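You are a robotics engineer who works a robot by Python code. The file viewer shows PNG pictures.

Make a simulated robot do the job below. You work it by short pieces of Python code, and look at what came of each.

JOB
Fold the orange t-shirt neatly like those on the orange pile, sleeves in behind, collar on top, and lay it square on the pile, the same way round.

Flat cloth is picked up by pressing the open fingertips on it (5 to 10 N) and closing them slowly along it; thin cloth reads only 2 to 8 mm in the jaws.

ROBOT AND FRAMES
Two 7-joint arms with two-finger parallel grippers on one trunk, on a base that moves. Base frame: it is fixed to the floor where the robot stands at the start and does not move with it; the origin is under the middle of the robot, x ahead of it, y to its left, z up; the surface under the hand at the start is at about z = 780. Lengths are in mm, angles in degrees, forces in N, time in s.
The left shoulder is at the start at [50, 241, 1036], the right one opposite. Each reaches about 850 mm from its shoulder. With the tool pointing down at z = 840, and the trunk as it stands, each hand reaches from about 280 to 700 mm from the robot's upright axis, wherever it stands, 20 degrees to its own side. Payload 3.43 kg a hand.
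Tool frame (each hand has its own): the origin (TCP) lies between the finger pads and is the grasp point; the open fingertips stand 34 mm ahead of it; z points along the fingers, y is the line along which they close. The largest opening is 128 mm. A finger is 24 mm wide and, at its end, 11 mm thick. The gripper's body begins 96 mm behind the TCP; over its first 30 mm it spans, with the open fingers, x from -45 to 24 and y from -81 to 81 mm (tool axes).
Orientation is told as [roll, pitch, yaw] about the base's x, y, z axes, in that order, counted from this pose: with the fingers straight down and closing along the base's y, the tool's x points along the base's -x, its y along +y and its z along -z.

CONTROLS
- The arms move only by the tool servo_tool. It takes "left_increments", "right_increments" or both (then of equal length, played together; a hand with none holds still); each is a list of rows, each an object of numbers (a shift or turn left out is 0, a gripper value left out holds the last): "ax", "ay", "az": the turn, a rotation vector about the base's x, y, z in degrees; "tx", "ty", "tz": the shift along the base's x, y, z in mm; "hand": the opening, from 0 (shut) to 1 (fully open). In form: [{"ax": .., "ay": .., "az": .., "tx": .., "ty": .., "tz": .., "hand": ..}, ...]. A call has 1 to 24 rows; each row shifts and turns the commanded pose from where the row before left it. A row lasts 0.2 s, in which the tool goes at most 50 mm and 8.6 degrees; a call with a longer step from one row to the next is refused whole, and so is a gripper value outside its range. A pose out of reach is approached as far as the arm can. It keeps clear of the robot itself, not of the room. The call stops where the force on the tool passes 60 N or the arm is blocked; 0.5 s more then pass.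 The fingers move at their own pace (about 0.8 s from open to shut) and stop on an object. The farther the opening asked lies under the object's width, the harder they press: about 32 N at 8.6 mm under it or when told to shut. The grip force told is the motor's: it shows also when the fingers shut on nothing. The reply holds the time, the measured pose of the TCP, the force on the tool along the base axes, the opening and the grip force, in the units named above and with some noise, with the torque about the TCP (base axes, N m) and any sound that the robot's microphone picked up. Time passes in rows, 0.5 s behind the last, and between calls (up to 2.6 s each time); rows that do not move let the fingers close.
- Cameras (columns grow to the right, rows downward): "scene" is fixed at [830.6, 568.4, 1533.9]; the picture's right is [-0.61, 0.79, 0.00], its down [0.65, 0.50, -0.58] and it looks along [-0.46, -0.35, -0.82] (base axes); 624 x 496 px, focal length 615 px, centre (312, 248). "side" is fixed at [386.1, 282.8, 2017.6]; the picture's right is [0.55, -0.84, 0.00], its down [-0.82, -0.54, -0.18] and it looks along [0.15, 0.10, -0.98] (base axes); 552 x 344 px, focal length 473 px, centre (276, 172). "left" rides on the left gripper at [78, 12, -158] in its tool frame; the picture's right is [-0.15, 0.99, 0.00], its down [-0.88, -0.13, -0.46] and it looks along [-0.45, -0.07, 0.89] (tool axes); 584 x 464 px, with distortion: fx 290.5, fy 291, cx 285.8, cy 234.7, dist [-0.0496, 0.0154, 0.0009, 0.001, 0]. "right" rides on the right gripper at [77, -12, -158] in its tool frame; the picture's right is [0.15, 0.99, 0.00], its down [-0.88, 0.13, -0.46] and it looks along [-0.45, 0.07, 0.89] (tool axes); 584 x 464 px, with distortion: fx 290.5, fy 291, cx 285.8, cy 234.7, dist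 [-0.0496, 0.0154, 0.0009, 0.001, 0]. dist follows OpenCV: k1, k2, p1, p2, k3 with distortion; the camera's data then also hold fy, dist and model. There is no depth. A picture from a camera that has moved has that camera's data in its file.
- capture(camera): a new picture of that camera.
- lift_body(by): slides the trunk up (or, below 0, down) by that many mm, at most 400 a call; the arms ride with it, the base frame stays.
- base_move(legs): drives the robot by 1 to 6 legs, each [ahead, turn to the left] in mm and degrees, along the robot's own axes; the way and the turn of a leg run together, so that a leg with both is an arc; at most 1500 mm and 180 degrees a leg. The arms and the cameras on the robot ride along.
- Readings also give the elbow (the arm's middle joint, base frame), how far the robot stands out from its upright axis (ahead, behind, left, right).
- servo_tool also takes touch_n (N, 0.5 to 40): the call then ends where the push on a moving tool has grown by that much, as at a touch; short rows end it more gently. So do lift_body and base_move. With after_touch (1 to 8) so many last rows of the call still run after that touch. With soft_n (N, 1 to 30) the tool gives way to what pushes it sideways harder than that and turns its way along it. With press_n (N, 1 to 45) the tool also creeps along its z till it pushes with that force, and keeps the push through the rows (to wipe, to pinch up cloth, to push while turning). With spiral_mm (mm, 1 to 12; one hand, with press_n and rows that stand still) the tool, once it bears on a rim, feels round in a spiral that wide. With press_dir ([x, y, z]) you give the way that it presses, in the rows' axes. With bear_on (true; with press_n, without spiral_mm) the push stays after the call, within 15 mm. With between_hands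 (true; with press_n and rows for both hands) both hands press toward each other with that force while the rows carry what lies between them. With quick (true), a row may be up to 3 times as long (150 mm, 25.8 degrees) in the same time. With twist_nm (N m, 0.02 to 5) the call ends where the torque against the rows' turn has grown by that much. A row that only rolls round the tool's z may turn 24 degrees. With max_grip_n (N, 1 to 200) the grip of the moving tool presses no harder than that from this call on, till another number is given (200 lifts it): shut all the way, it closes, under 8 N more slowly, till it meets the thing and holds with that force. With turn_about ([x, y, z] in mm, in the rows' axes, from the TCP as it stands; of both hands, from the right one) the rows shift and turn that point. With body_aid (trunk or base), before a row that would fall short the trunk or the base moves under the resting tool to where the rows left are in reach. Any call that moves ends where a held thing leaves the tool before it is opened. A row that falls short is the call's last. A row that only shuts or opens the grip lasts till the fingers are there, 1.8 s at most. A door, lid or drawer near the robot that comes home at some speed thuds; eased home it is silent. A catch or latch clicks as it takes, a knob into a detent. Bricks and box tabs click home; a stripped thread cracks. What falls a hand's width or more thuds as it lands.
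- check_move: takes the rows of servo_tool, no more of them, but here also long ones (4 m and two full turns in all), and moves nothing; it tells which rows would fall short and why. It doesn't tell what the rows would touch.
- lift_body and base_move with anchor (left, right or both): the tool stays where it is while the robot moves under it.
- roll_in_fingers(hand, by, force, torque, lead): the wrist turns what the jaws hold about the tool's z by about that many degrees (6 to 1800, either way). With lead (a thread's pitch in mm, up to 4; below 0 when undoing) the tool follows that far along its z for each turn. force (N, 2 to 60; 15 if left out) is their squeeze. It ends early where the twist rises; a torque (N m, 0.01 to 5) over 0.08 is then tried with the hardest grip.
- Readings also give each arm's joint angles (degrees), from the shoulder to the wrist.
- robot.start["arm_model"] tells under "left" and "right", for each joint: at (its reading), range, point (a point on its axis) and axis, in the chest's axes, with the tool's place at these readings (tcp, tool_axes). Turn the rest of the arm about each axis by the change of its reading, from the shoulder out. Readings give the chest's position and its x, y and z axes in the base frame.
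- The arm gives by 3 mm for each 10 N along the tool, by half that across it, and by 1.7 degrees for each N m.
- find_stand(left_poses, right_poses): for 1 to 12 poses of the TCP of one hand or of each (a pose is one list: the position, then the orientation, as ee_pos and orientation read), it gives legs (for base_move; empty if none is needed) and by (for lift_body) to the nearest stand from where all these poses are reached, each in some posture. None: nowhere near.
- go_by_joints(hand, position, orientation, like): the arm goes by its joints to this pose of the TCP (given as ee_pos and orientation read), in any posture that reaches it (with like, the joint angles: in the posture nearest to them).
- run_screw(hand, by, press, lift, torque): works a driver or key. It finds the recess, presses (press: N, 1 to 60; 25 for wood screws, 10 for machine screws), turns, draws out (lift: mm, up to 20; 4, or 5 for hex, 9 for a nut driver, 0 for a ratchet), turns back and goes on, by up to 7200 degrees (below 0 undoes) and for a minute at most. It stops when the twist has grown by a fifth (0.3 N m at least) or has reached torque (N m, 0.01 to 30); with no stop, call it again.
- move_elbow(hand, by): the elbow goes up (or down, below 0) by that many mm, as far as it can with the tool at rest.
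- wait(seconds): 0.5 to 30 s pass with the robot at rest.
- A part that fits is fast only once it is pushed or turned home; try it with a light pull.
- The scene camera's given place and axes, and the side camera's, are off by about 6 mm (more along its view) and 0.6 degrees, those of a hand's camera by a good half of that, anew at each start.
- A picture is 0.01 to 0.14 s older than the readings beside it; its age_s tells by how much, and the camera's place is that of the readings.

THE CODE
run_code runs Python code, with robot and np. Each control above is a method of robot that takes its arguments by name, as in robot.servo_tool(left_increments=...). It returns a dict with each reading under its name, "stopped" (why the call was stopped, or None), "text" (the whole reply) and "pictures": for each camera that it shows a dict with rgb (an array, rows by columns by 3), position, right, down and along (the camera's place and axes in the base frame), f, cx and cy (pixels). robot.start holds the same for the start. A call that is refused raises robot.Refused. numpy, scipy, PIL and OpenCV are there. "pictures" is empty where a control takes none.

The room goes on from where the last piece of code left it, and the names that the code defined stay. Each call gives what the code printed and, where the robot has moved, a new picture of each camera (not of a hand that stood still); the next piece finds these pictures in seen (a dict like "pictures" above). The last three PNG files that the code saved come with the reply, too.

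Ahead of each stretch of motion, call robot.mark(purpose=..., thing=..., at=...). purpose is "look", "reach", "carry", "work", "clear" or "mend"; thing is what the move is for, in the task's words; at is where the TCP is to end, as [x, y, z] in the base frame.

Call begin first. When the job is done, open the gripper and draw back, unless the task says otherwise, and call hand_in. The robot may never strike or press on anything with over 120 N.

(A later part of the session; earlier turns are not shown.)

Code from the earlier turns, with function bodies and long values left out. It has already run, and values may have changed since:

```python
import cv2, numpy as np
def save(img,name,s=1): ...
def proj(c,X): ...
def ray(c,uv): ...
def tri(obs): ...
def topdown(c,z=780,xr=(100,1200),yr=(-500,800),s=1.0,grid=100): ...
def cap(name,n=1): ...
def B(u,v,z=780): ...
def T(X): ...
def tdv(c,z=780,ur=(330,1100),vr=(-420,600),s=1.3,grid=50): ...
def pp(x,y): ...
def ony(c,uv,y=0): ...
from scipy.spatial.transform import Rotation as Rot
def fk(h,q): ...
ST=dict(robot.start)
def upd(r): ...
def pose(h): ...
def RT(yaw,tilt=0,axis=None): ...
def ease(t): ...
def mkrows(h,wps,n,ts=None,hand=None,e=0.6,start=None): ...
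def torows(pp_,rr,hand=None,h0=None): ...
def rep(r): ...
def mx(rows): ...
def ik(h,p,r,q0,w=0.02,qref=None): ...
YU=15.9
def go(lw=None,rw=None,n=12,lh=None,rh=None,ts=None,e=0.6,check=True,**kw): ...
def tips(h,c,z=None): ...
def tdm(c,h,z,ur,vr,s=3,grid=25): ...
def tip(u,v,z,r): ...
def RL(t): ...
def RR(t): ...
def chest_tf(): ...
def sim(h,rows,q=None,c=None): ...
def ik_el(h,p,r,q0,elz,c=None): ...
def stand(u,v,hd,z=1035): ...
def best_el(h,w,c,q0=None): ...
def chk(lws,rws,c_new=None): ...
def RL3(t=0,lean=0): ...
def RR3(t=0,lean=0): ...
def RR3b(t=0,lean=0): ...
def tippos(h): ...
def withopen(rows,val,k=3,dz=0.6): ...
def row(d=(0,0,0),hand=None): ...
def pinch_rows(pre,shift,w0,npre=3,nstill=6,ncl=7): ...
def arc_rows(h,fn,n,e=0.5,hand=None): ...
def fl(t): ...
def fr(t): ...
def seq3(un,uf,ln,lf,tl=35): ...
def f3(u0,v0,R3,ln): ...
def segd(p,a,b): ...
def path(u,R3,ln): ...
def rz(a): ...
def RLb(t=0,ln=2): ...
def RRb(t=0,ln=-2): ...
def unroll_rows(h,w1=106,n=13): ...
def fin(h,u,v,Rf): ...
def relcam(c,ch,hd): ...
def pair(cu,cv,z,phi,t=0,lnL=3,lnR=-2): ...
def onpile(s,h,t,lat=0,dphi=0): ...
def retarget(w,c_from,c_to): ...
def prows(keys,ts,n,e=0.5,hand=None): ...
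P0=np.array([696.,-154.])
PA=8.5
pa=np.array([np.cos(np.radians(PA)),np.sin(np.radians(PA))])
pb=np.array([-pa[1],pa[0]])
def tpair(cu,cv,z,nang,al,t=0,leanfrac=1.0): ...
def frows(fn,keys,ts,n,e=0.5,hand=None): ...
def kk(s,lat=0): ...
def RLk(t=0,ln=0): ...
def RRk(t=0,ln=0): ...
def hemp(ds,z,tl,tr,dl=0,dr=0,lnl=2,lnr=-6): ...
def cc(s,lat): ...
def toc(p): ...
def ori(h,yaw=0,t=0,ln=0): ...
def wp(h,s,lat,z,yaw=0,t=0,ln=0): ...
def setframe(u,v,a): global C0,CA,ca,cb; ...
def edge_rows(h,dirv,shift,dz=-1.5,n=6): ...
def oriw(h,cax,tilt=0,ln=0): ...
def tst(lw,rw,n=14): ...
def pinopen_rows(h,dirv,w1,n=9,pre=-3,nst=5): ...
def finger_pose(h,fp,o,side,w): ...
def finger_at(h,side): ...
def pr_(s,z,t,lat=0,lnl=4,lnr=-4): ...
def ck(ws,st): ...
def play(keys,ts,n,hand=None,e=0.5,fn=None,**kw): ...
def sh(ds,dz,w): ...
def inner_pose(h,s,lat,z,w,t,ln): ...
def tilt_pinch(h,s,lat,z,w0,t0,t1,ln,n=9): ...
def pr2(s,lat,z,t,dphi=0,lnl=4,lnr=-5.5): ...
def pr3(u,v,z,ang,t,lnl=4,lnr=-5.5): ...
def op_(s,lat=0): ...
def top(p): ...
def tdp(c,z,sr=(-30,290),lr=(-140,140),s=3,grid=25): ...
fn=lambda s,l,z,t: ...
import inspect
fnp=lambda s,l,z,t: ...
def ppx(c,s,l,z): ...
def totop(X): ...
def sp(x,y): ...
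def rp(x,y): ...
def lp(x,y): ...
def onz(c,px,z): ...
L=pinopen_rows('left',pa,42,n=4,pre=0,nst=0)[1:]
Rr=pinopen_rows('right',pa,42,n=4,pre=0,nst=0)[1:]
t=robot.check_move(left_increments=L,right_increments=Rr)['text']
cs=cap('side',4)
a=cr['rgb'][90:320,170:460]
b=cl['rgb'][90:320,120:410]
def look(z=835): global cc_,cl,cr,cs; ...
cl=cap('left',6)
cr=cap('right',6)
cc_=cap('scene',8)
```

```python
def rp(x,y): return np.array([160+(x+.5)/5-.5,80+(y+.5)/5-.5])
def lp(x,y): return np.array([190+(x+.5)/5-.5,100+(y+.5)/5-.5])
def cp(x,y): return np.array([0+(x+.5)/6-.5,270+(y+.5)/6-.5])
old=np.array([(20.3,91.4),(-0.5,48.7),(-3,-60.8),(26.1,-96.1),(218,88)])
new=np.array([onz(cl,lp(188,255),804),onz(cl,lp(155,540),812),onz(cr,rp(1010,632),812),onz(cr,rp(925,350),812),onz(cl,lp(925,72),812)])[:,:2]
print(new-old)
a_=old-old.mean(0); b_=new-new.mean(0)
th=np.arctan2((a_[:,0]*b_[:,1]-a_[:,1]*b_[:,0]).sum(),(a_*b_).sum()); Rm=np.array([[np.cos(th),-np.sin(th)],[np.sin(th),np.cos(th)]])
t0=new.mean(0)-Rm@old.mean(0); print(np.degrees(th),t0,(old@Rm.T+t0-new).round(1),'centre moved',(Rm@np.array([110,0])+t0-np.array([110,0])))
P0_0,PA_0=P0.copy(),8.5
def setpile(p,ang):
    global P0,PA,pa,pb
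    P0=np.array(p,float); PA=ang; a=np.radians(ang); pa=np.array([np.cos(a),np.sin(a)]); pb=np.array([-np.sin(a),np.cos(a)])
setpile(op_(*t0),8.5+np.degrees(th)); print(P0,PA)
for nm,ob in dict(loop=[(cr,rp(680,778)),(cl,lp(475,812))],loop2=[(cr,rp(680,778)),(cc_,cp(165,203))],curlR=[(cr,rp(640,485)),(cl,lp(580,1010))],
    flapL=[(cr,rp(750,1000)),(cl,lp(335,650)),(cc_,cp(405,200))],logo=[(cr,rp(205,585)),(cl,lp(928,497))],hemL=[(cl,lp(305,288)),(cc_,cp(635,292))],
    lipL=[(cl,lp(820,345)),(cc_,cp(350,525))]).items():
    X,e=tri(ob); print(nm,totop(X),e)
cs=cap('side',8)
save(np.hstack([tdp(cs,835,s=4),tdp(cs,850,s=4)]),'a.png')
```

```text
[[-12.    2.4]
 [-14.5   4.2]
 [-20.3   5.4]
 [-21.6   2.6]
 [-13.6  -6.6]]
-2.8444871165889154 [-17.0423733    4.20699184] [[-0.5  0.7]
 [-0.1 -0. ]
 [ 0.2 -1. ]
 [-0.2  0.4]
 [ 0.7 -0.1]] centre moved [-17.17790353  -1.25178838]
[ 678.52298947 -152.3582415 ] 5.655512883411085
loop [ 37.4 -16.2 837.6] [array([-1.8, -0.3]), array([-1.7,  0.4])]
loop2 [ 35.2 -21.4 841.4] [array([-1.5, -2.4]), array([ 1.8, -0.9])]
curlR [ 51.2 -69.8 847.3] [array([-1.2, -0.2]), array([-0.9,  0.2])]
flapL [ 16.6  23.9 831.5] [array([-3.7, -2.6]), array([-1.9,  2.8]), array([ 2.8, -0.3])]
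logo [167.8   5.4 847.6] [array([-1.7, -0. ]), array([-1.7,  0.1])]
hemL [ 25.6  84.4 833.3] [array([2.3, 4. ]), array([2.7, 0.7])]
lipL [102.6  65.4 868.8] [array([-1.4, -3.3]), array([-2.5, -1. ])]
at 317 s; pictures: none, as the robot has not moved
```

```python
save(np.hstack([tdp(cs,835,s=3),tdp(cs,855,s=3)]),'d.png')
save(np.hstack([tdp(cl,835,sr=(-20,150),lr=(-110,110),s=4),tdp(cr,835,sr=(-20,150),lr=(-110,110),s=4)]),'e.png')
```

```text
at 317 s; pictures: d.png, e.png
```

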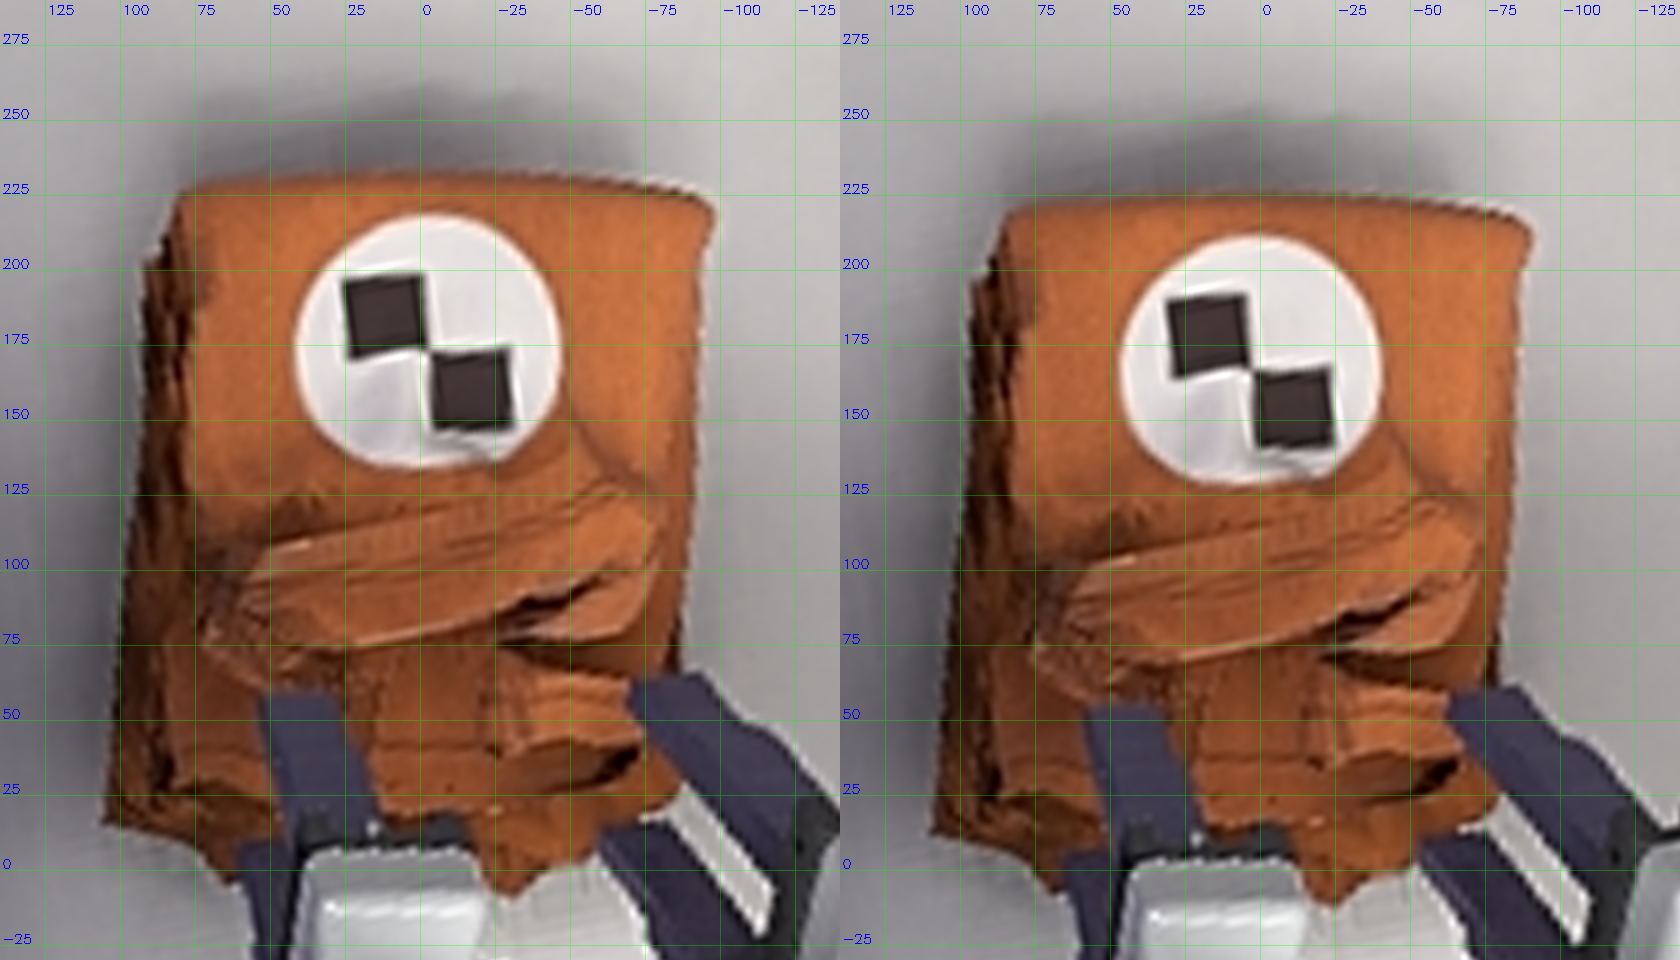

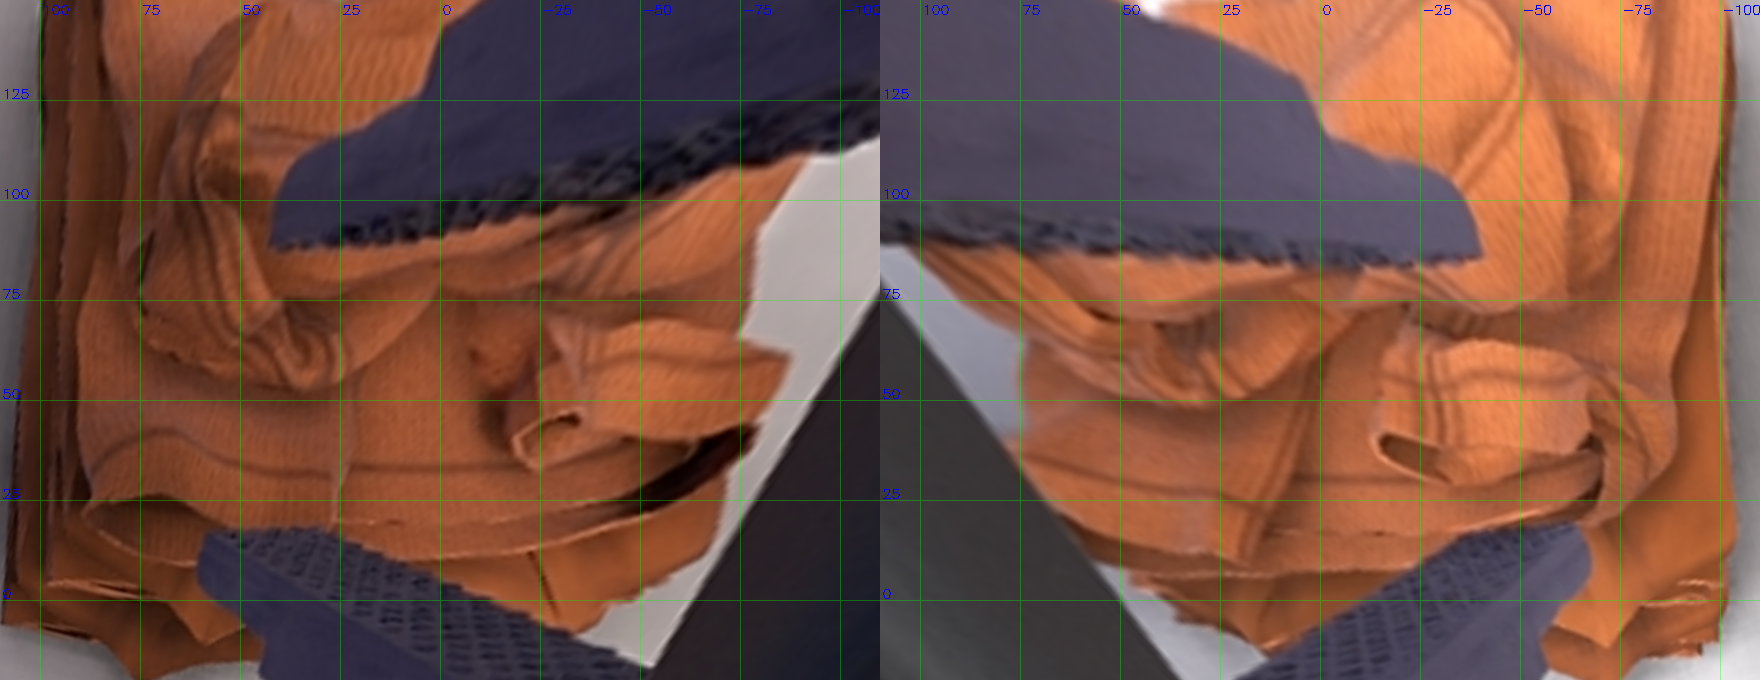

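```python
def ho(h,t,ln=None,yaw=0):
    ang=PA+yaw; a=np.radians(ang)
    a3=B(np.cos(a),np.sin(a),0); b3=B(-np.sin(a),np.cos(a),0)
    if ln is None: ln=4 if h=='left' else -5.5
    r0=rz(ang-9)*(RLk(0,0) if h=='left' else RRk(0,0))
    return Rot.from_rotvec(-b3*np.radians(t))*Rot.from_rotvec(-a3*np.radians(ln))*r0
def hp(h,s,l,z,t,ln=None,yaw=0): return tip(*op_(s,l),z,ho(h,t,ln,yaw))
def tp(h): t=tippos(h); return np.r_[top(t[:2]),t[2]].round(1)
print(tp('left'),tp('right'))
lw=[hp('left',60,57,905,25),hp('left',120,54,900,3),hp('left',131,53,858,-3)]
rw=[hp('right',35,-54,880,35),hp('right',48,-50,872,30),hp('right',57,-47,858,25)]
go(lw,rw,n=12,lh=12/128,rh=0,check='only')
L=mkrows('left',lw,12); Rr=mkrows('right',rw,12)
for h,rows in(('left',L),('right',Rr)):
    o=sim(h,rows); print(h,[ (np.round(q).tolist(),np.round(e,1),el.round().tolist()) for q,e,el in o[-1:]])
# later poses
print(ck([hp('right',150,-53,832,-3),hp('right',92,-53,835,-3)],None) if False else '')
for w in (hp('right',150,-53,832,-3),hp('right',92,-53,835,-3)):
    rows=mkrows('right',[hp('right',100,-53,900,10),w],14); print(robot.check_move(right_increments=rows,left_increments=mkrows('left',lw,14))['text'][:300]); print(np.round(sim('right',rows)[-1][0]))
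```

```text
[ 19.5  56.8 875. ] [ 25.7 -61.  874.9]
[array([19.5,  5.2]), array([6.2, 1.7])]
left hand would fall short: row 9, 10, 11, 12 (row 9: the arm would meet the robot's body; short by 8.0 mm and 3.0 degrees; no clear posture reaches the last pose from here; it does with the base 100.0 mm ahead and 0.0 to the left; it does with the tool turned by [11.0, -28.0, 2.0] degrees about the base axes; with body_aid the robot looks for a place from which the rows are in reach)
left [([100.0, -23.0, -90.0, 17.0, 101.0, -94.0, -47.0], np.float64(14.7), [546.0, 106.0, 1084.0])]
right [([97.0, 58.0, -85.0, 120.0, -100.0, 80.0, 150.0], np.float64(0.0), [492.0, -495.0, 1060.0])]

left hand would fall short: row 10, 11, 12, 13, 14 (row 10: the arm would meet the robot's body; short by 4.0 mm and 1.0 degrees; no clear posture reaches the last pose from here; it does with the base 100.0 mm ahead and 0.0 to the left; it does with the tool turned by [11.0, -28.0, 2.0] degrees abo
[ 95.  27. -88.  56. -82.  97. 118.]
left hand would fall short: row 10, 11, 12, 13, 14 (row 10: the arm would meet the robot's body; short by 4.0 mm and 1.0 degrees; no clear posture reaches the last pose from here; it does with the base 100.0 mm ahead and 0.0 to the left; it does with the tool turned by [11.0, -28.0, 2.0] degrees abo
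[ 96.  38. -87.  77. -81.  96. 129.]
at 317 s; pictures: scene, side
```

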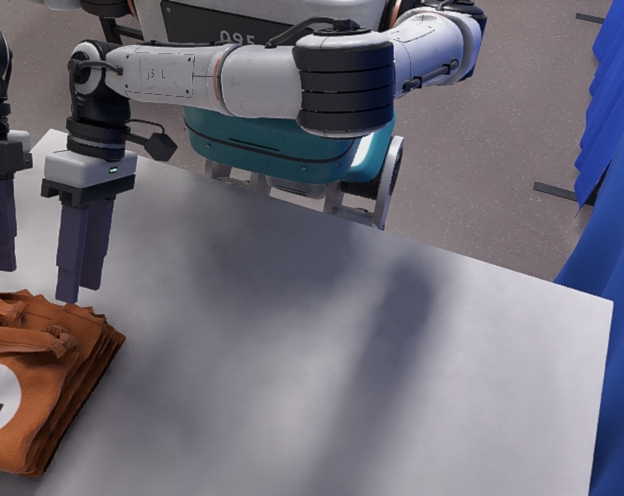

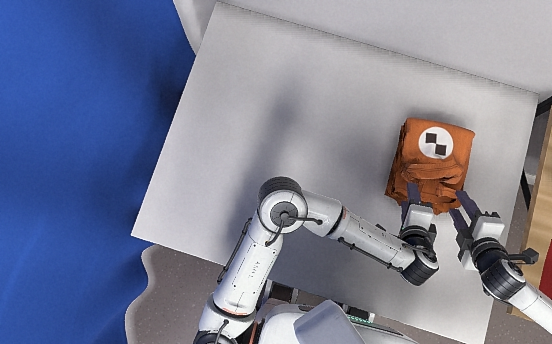

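```python
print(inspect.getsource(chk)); print(ST['stands out'],ST['trunk travel left (down, up)'])
def pl(w): return [float(x) for x in list(w[0])+list(w[1].as_euler('xyz',degrees=True))]
print(robot.find_stand(left_poses=[pl(hp('left',131,53,832,-3)),pl(hp('left',131,53,870,-3)),pl(hp('left',60,53,835,-3))],right_poses=[pl(hp('right',152,-53,832,-3)),pl(hp('right',152,-53,870,-3)),pl(hp('right',10,-48,826,25))])['text'])
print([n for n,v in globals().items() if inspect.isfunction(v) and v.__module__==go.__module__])
```

```text
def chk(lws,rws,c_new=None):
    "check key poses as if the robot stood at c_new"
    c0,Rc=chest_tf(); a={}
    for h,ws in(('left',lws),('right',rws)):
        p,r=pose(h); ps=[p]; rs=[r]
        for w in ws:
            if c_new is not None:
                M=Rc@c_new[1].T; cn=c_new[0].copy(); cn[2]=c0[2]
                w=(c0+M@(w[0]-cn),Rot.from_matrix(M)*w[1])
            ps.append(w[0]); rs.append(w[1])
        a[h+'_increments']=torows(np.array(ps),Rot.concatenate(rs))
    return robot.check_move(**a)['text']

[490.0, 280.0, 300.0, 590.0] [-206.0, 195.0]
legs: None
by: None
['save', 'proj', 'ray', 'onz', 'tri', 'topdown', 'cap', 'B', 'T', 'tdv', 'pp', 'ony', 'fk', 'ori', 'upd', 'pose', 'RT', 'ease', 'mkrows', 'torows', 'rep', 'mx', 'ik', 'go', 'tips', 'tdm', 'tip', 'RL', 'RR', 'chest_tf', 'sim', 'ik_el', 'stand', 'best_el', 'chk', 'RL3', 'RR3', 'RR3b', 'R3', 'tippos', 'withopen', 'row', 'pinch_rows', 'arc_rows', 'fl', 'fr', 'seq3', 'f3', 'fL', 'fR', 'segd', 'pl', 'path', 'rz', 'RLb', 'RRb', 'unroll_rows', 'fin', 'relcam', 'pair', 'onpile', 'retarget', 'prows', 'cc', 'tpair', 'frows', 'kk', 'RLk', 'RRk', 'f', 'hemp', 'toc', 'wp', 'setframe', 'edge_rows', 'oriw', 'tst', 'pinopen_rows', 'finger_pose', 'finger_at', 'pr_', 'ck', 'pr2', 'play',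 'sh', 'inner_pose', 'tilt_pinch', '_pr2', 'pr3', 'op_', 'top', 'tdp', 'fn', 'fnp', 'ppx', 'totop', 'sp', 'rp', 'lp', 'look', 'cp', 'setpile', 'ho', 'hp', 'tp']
at 317 s; pictures: scene, side
```

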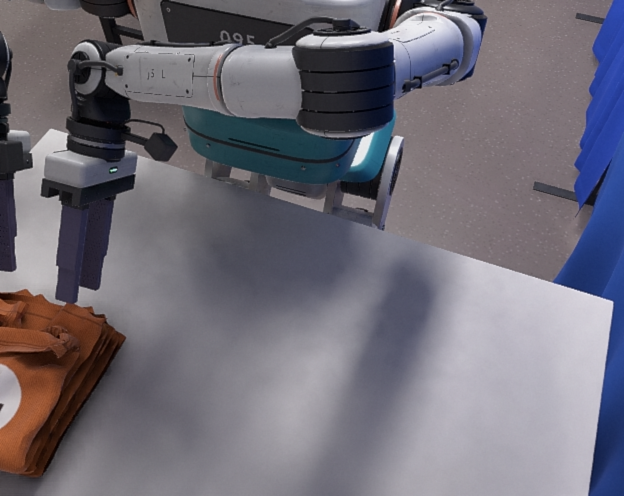

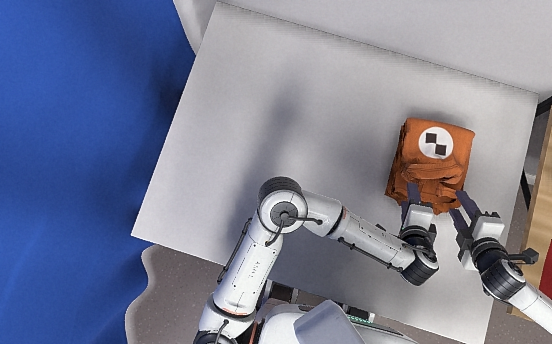

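```python
cur=lambda h: pose(h)
for hd in (3.9,-5,-10,-15,-20):
    st=stand(227,-20,hd)
    for ln in (4,12):
        ws=[(cur('left'),cur('right')),(hp('left',60,57,905,25,ln),hp('right',35,-54,890,35)),(hp('left',131,53,890,-3,ln),hp('right',100,-53,900,10)),
            (hp('left',131,53,860,-3,ln),hp('right',152,-53,870,-3,-ln)),(hp('left',131,53,830,-3,ln),hp('right',152,-53,830,-3,-ln)),(hp('left',70,53,834,-3,ln),hp('right',92,-53,834,-3,-ln))]
        print(hd,ln,ck(ws,st)[:330]); print()
```

```text
3.9 4 left hand would fall short: row 3, 4, 5, 6 (row 3: the arm is stretched; short by 25.0 mm and 8.0 degrees; another posture of the arm reaches the last pose; with body_aid the robot looks for a place from which the rows are in reach)

3.9 12 left hand would fall short: row 3, 4, 5 (row 3: the arm is stretched; short by 8.0 mm and 3.0 degrees; another posture of the arm reaches the last pose; with body_aid the robot looks for a place from which the rows are in reach)

-5 4 every row is in reach

-5 12 every row is in reach

-10 4 right hand would fall short: row 4, 5 (row 4: the arm is stretched; short by 11.0 mm and 2.0 degrees; another posture of the arm reaches the last pose; with body_aid the robot looks for a place from which the rows are in reach)

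-10 12 right hand would fall short: row 4, 5 (row 4: the arm is stretched; short by 11.0 mm and 2.0 degrees; another posture of the arm reaches the last pose; with body_aid the robot looks for a place from which the rows are in reach)

-15 4 right hand would fall short: row 4, 5, 6 (row 4: the arm is stretched; short by 27.0 mm and 5.0 degrees; another posture of the arm reaches the last pose; with body_aid the robot looks for a place from which the rows are in reach)

-15 12 right hand would fall short: row 4, 5, 6 (row 4: the arm is stretched; short by 27.0 mm and 6.0 degrees; another posture of the arm reaches the last pose; with body_aid the robot looks for a place from which the rows are in reach)

-20 4 right hand would fall short: row 4, 5, 6 (row 4: the arm is stretched; short by 39.0 mm and 8.0 degrees; no clear posture reaches the last pose from here; it does with the base 100.0 mm ahead and 0.0 to the left; it does with the tool turned by [11.0, -11.0, -1.0] degrees about the base axes; with body_aid the robot looks for a 

-20 12 right hand would fall short: row 4, 5, 6 (row 4: the arm is stretched; short by 39.0 mm and 8.0 degrees; no clear posture reaches the last pose from here; it does with the base 100.0 mm ahead and 0.0 to the left; it does with the tool turned by [10.0, -10.0, -3.0] degrees about the base axes; with body_aid the robot looks for a
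at 317 s; pictures: scene, side
```

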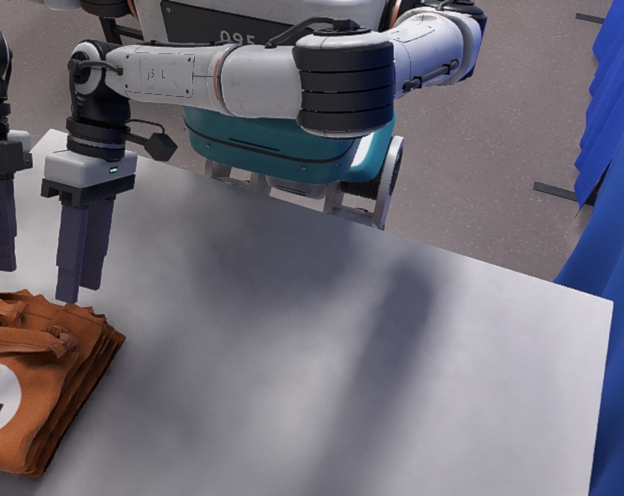

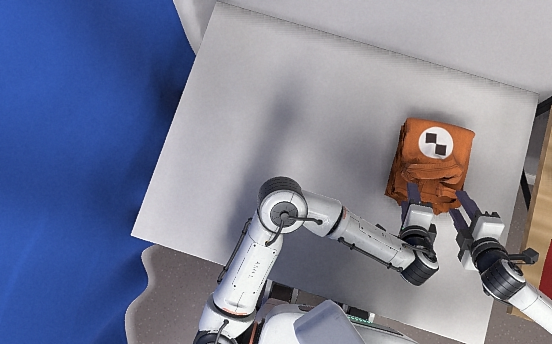

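```python
for hd in (-2,-4,-6):
    st=stand(233,-20,hd)
    for ds,t in ((0,-3),(12,-3),(0,-6)):
        ln=5
        ws=[(cur('left'),cur('right')),(hp('left',60,57,905,25,ln),hp('right',35,-54,890,35)),(hp('left',131+ds,53,890,t,ln),hp('right',100,-53,900,10)),
            (hp('left',131+ds,53,860,t,ln),hp('right',152+ds,-53,880,t,-ln)),(hp('left',131+ds,53,830,t,ln),hp('right',152+ds,-53,830,t,-ln)),(hp('left',70,53,834,t,ln),hp('right',92,-53,834,t,-ln))]
        print(hd,ds,t,ck(ws,st)[:130])
```

```text
-2 0 -3 every row is in reach
-2 12 -3 left hand would fall short: row 3, 4 (row 3: the arm is stretched; short by 6.0 mm and 2.0 degrees; another posture of the arm rea
-2 0 -6 left hand would fall short: row 3, 4, 5 (row 3: the arm is stretched; short by 6.0 mm and 2.0 degrees; another posture of the arm 
-4 0 -3 every row is in reach
-4 12 -3 every row is in reach
-4 0 -6 left hand would fall short: row 3 (row 3: the arm would meet the robot's body; short by 3.0 mm and 1.0 degrees; another posture of
-6 0 -3 every row is in reach
-6 12 -3 right hand would fall short: row 4 (row 4: the arm is stretched; short by 6.0 mm and 1.0 degrees; another posture of the arm reach
-6 0 -6 right hand would fall short: row 4, 5 (row 4: the arm is stretched; short by 7.0 mm and 2.0 degrees; another posture of the arm re
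at 317 s; pictures: scene, side
```

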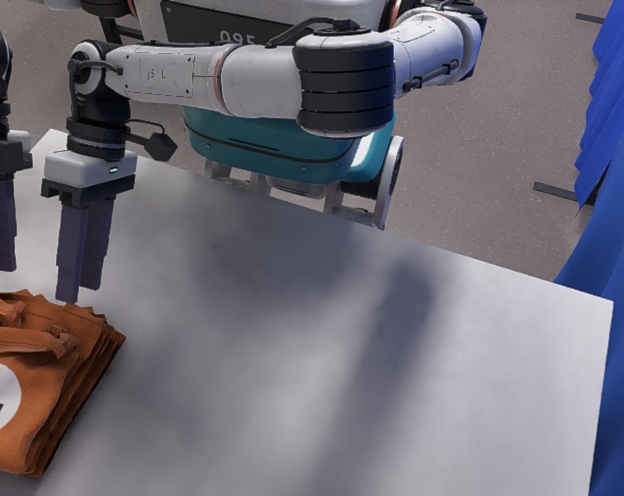

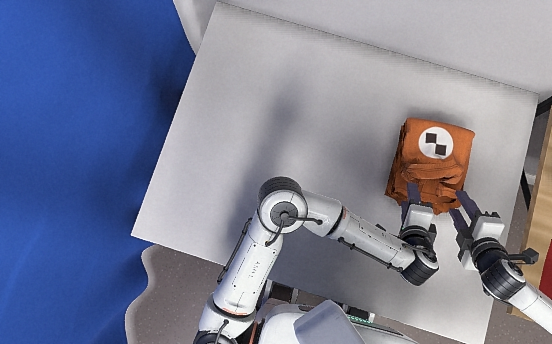

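```python
lw=[hp('left',60,57,905,25,5),hp('left',120,54,895,3,5),hp('left',131,53,862,-3,5)]
rw=[hp('right',35,-54,880,35),hp('right',48,-50,872,30),hp('right',56,-48,862,25)]
robot.mark(purpose='reach',thing='orange t-shirt, chest and humped hem corner',at=[float(x) for x in lw[-1][0]])
r=robot.base_move(legs=[[2.5,-8]],anchor='both'); rep(r); print(T(np.r_[ST['robot x, y, heading'][:2],0]),ST['robot x, y, heading'][2]-YU,tp('left'),tp('right'))
if not r['stopped']:
    r=go(lw,rw,n=12,lh=12/128,rh=0)
print(tp('left'),tp('right'))
look()
```

```text
stopped: None | base [228.2, 45.1, 11.9] chest [228.5, 46.8, 1035.0]
left uvz [670.6 -95.2 900.6] ori [39.9, -3.3, -68.4] F [-1.1, -1.8, -0.7] w 41.8 g 0.0 elbow [ 572.  180. 1178.] q [118.4, -0.1, -103.8, 108.3, 75.9, -84.4, 30.4]
right uvz [ 688.4 -217.6  900.2] ori [-40.4, -4.4, 117.7] F [-0.3, -1.2, 0.2] w 41.8 g 0.0 elbow [ 415. -534. 1053.] q [95.8, 60.7, -86.4, 133.1, -114.9, 69.9, 153.3]
[231.8249276  -19.14296064   0.        ] -4.0 [ 19.6  56.2 874.6] [ 25.1 -61.6 874.4]
[array([18.7,  5.1]), array([6. , 1.6])]
stopped: None | base [228.2, 45.1, 11.9] chest [228.5, 47.0, 1035.0]
left uvz [804.8 -83.5 895.7] ori [-3.0, -5.0, -68.0] F [0.2, 0.4, -0.3] w 11.8 g 0.1 elbow [ 595.  138. 1091.] q [100.8, -7.3, -92.0, 34.3, 104.2, -94.8, -37.4]
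right uvz [ 725.4 -198.5  892.4] ori [-25.0, -4.9, 114.0] F [-0.3, 0.0, -0.1] w 0.0 g 23.2 elbow [ 477. -487. 1066.] q [97.5, 46.1, -85.7, 112.5, -99.3, 78.8, 146.7]
[130.7  53.1 861.9] [ 56.3 -47.3 861.7]
at 322 s; pictures: scene, right, left, side, a.png, c.png
```

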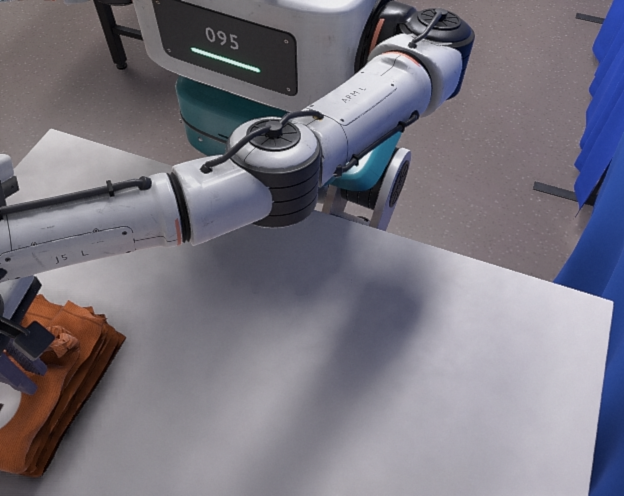

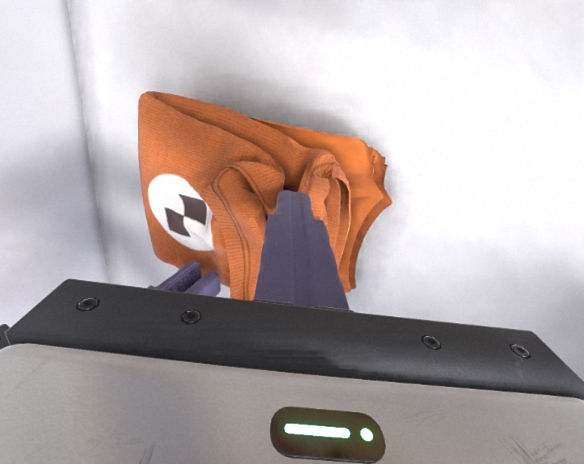

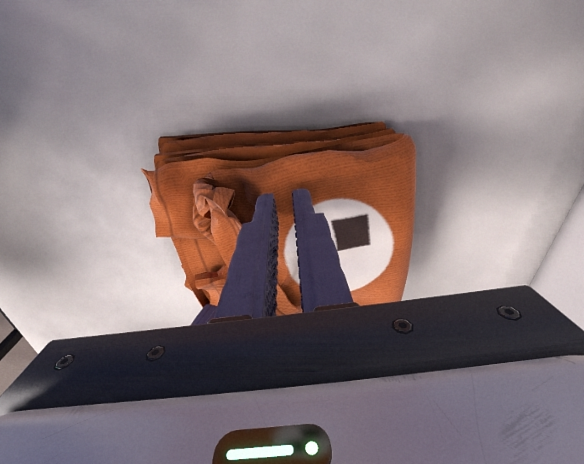

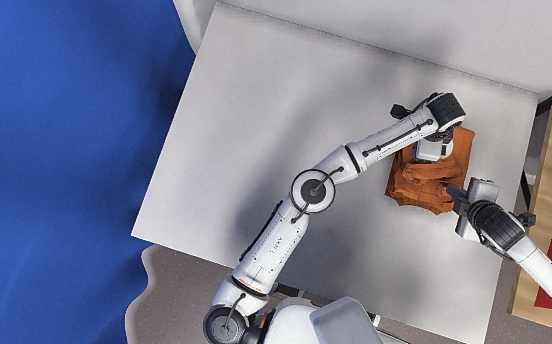

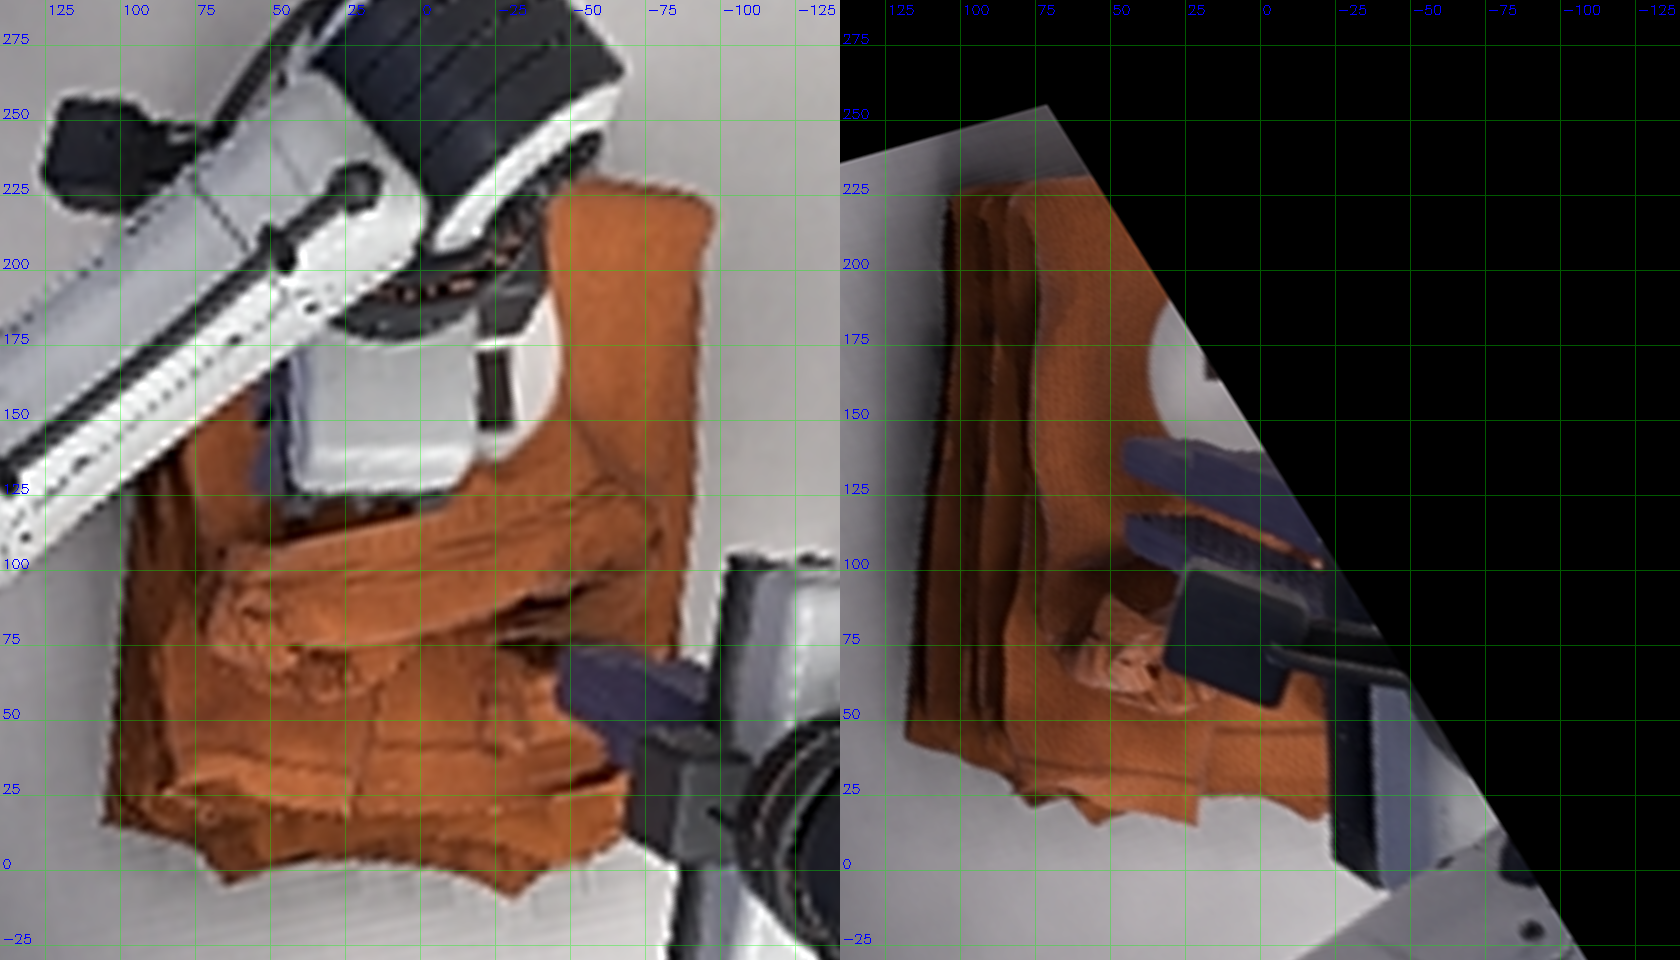

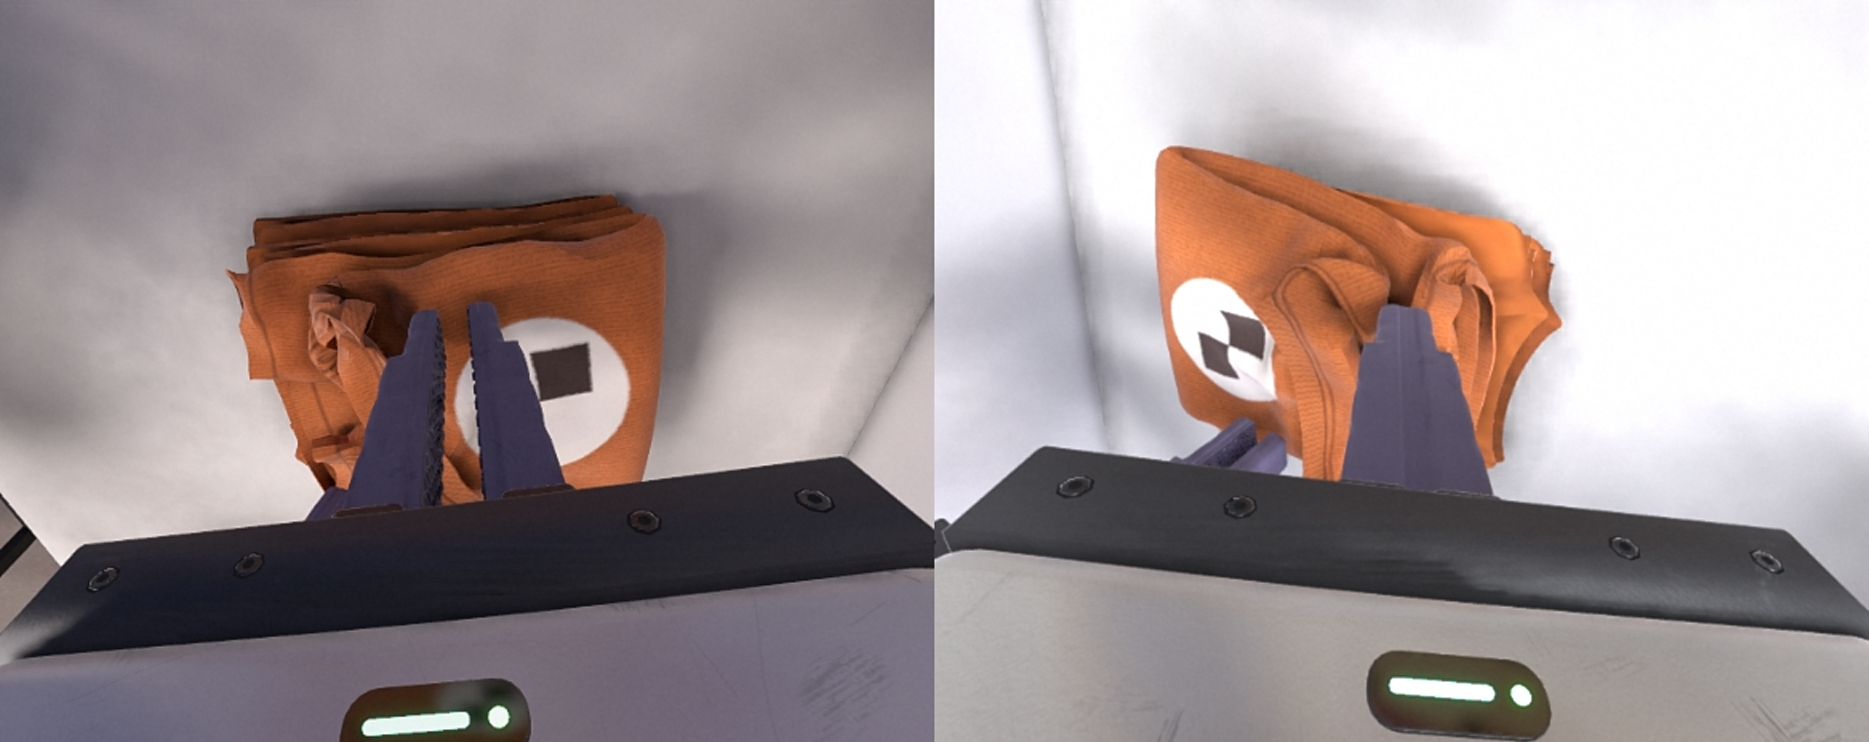

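```python
robot.mark(purpose='work',thing='orange t-shirt, hold the chest down',at=[float(x) for x in hp('left',131,53,830,-3,5)[0]])
rows=[row((0,0,-8)),row((0,0,-7))]+[row() for _ in range(7)]
r=robot.servo_tool(left_increments=rows,press_n=4,bear_on=True); rep(r); print(tp('left'),r['text'][-500:])
look()
save(cr['rgb'][80:320,160:400],'e.png',5)
```

```text
stopped: None | base [228.2, 45.1, 11.9] chest [228.3, 46.8, 1035.1]
left uvz [804.6 -85.1 867.1] ori [-2.8, -4.9, -68.0] F [-1.3, 0.6, 1.6] w 11.8 g 0.1 elbow [ 598.  144. 1076.] q [97.9, -6.3, -92.3, 37.2, 102.5, -92.0, -36.1]
right uvz [ 725.1 -198.8  892.7] ori [-25.0, -4.9, 114.0] F [-0.2, -0.2, -0.1] w 0.0 g 23.3 elbow [ 477. -487. 1066.] q [97.5, 46.2, -85.7, 112.6, -99.3, 78.7, 146.7]
[130.4  51.6 833.3] right_torque: [0.06, 0.08, 0.08]
right_grip_width: 0.0
right_grasp_force: 23.3
right_joint angles: [97.5, 46.2, -85.7, 112.6, -99.3, 78.7, 146.7]
right_elbow: [592.0, -338.0, 1066.0]
left joints allow a turn about the tool's z of: [130.0, -210.0]
trunk travel left (down, up): [-206.0, 195.0]
robot x, y, heading: [228.2, 45.1, 11.9]
stands out: [650.0, 280.0, 300.0, 510.0]
chest position: [228.3, 46.8, 1035.1]
chest axes: [[0.9789, 0.2045, 0.0003], [-0.2045, 0.9789, -0.0001], [-0.0003, 0.0, 1.0]]
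at 325 s; pictures: scene, left, side, a.png, c.png, e.png
```

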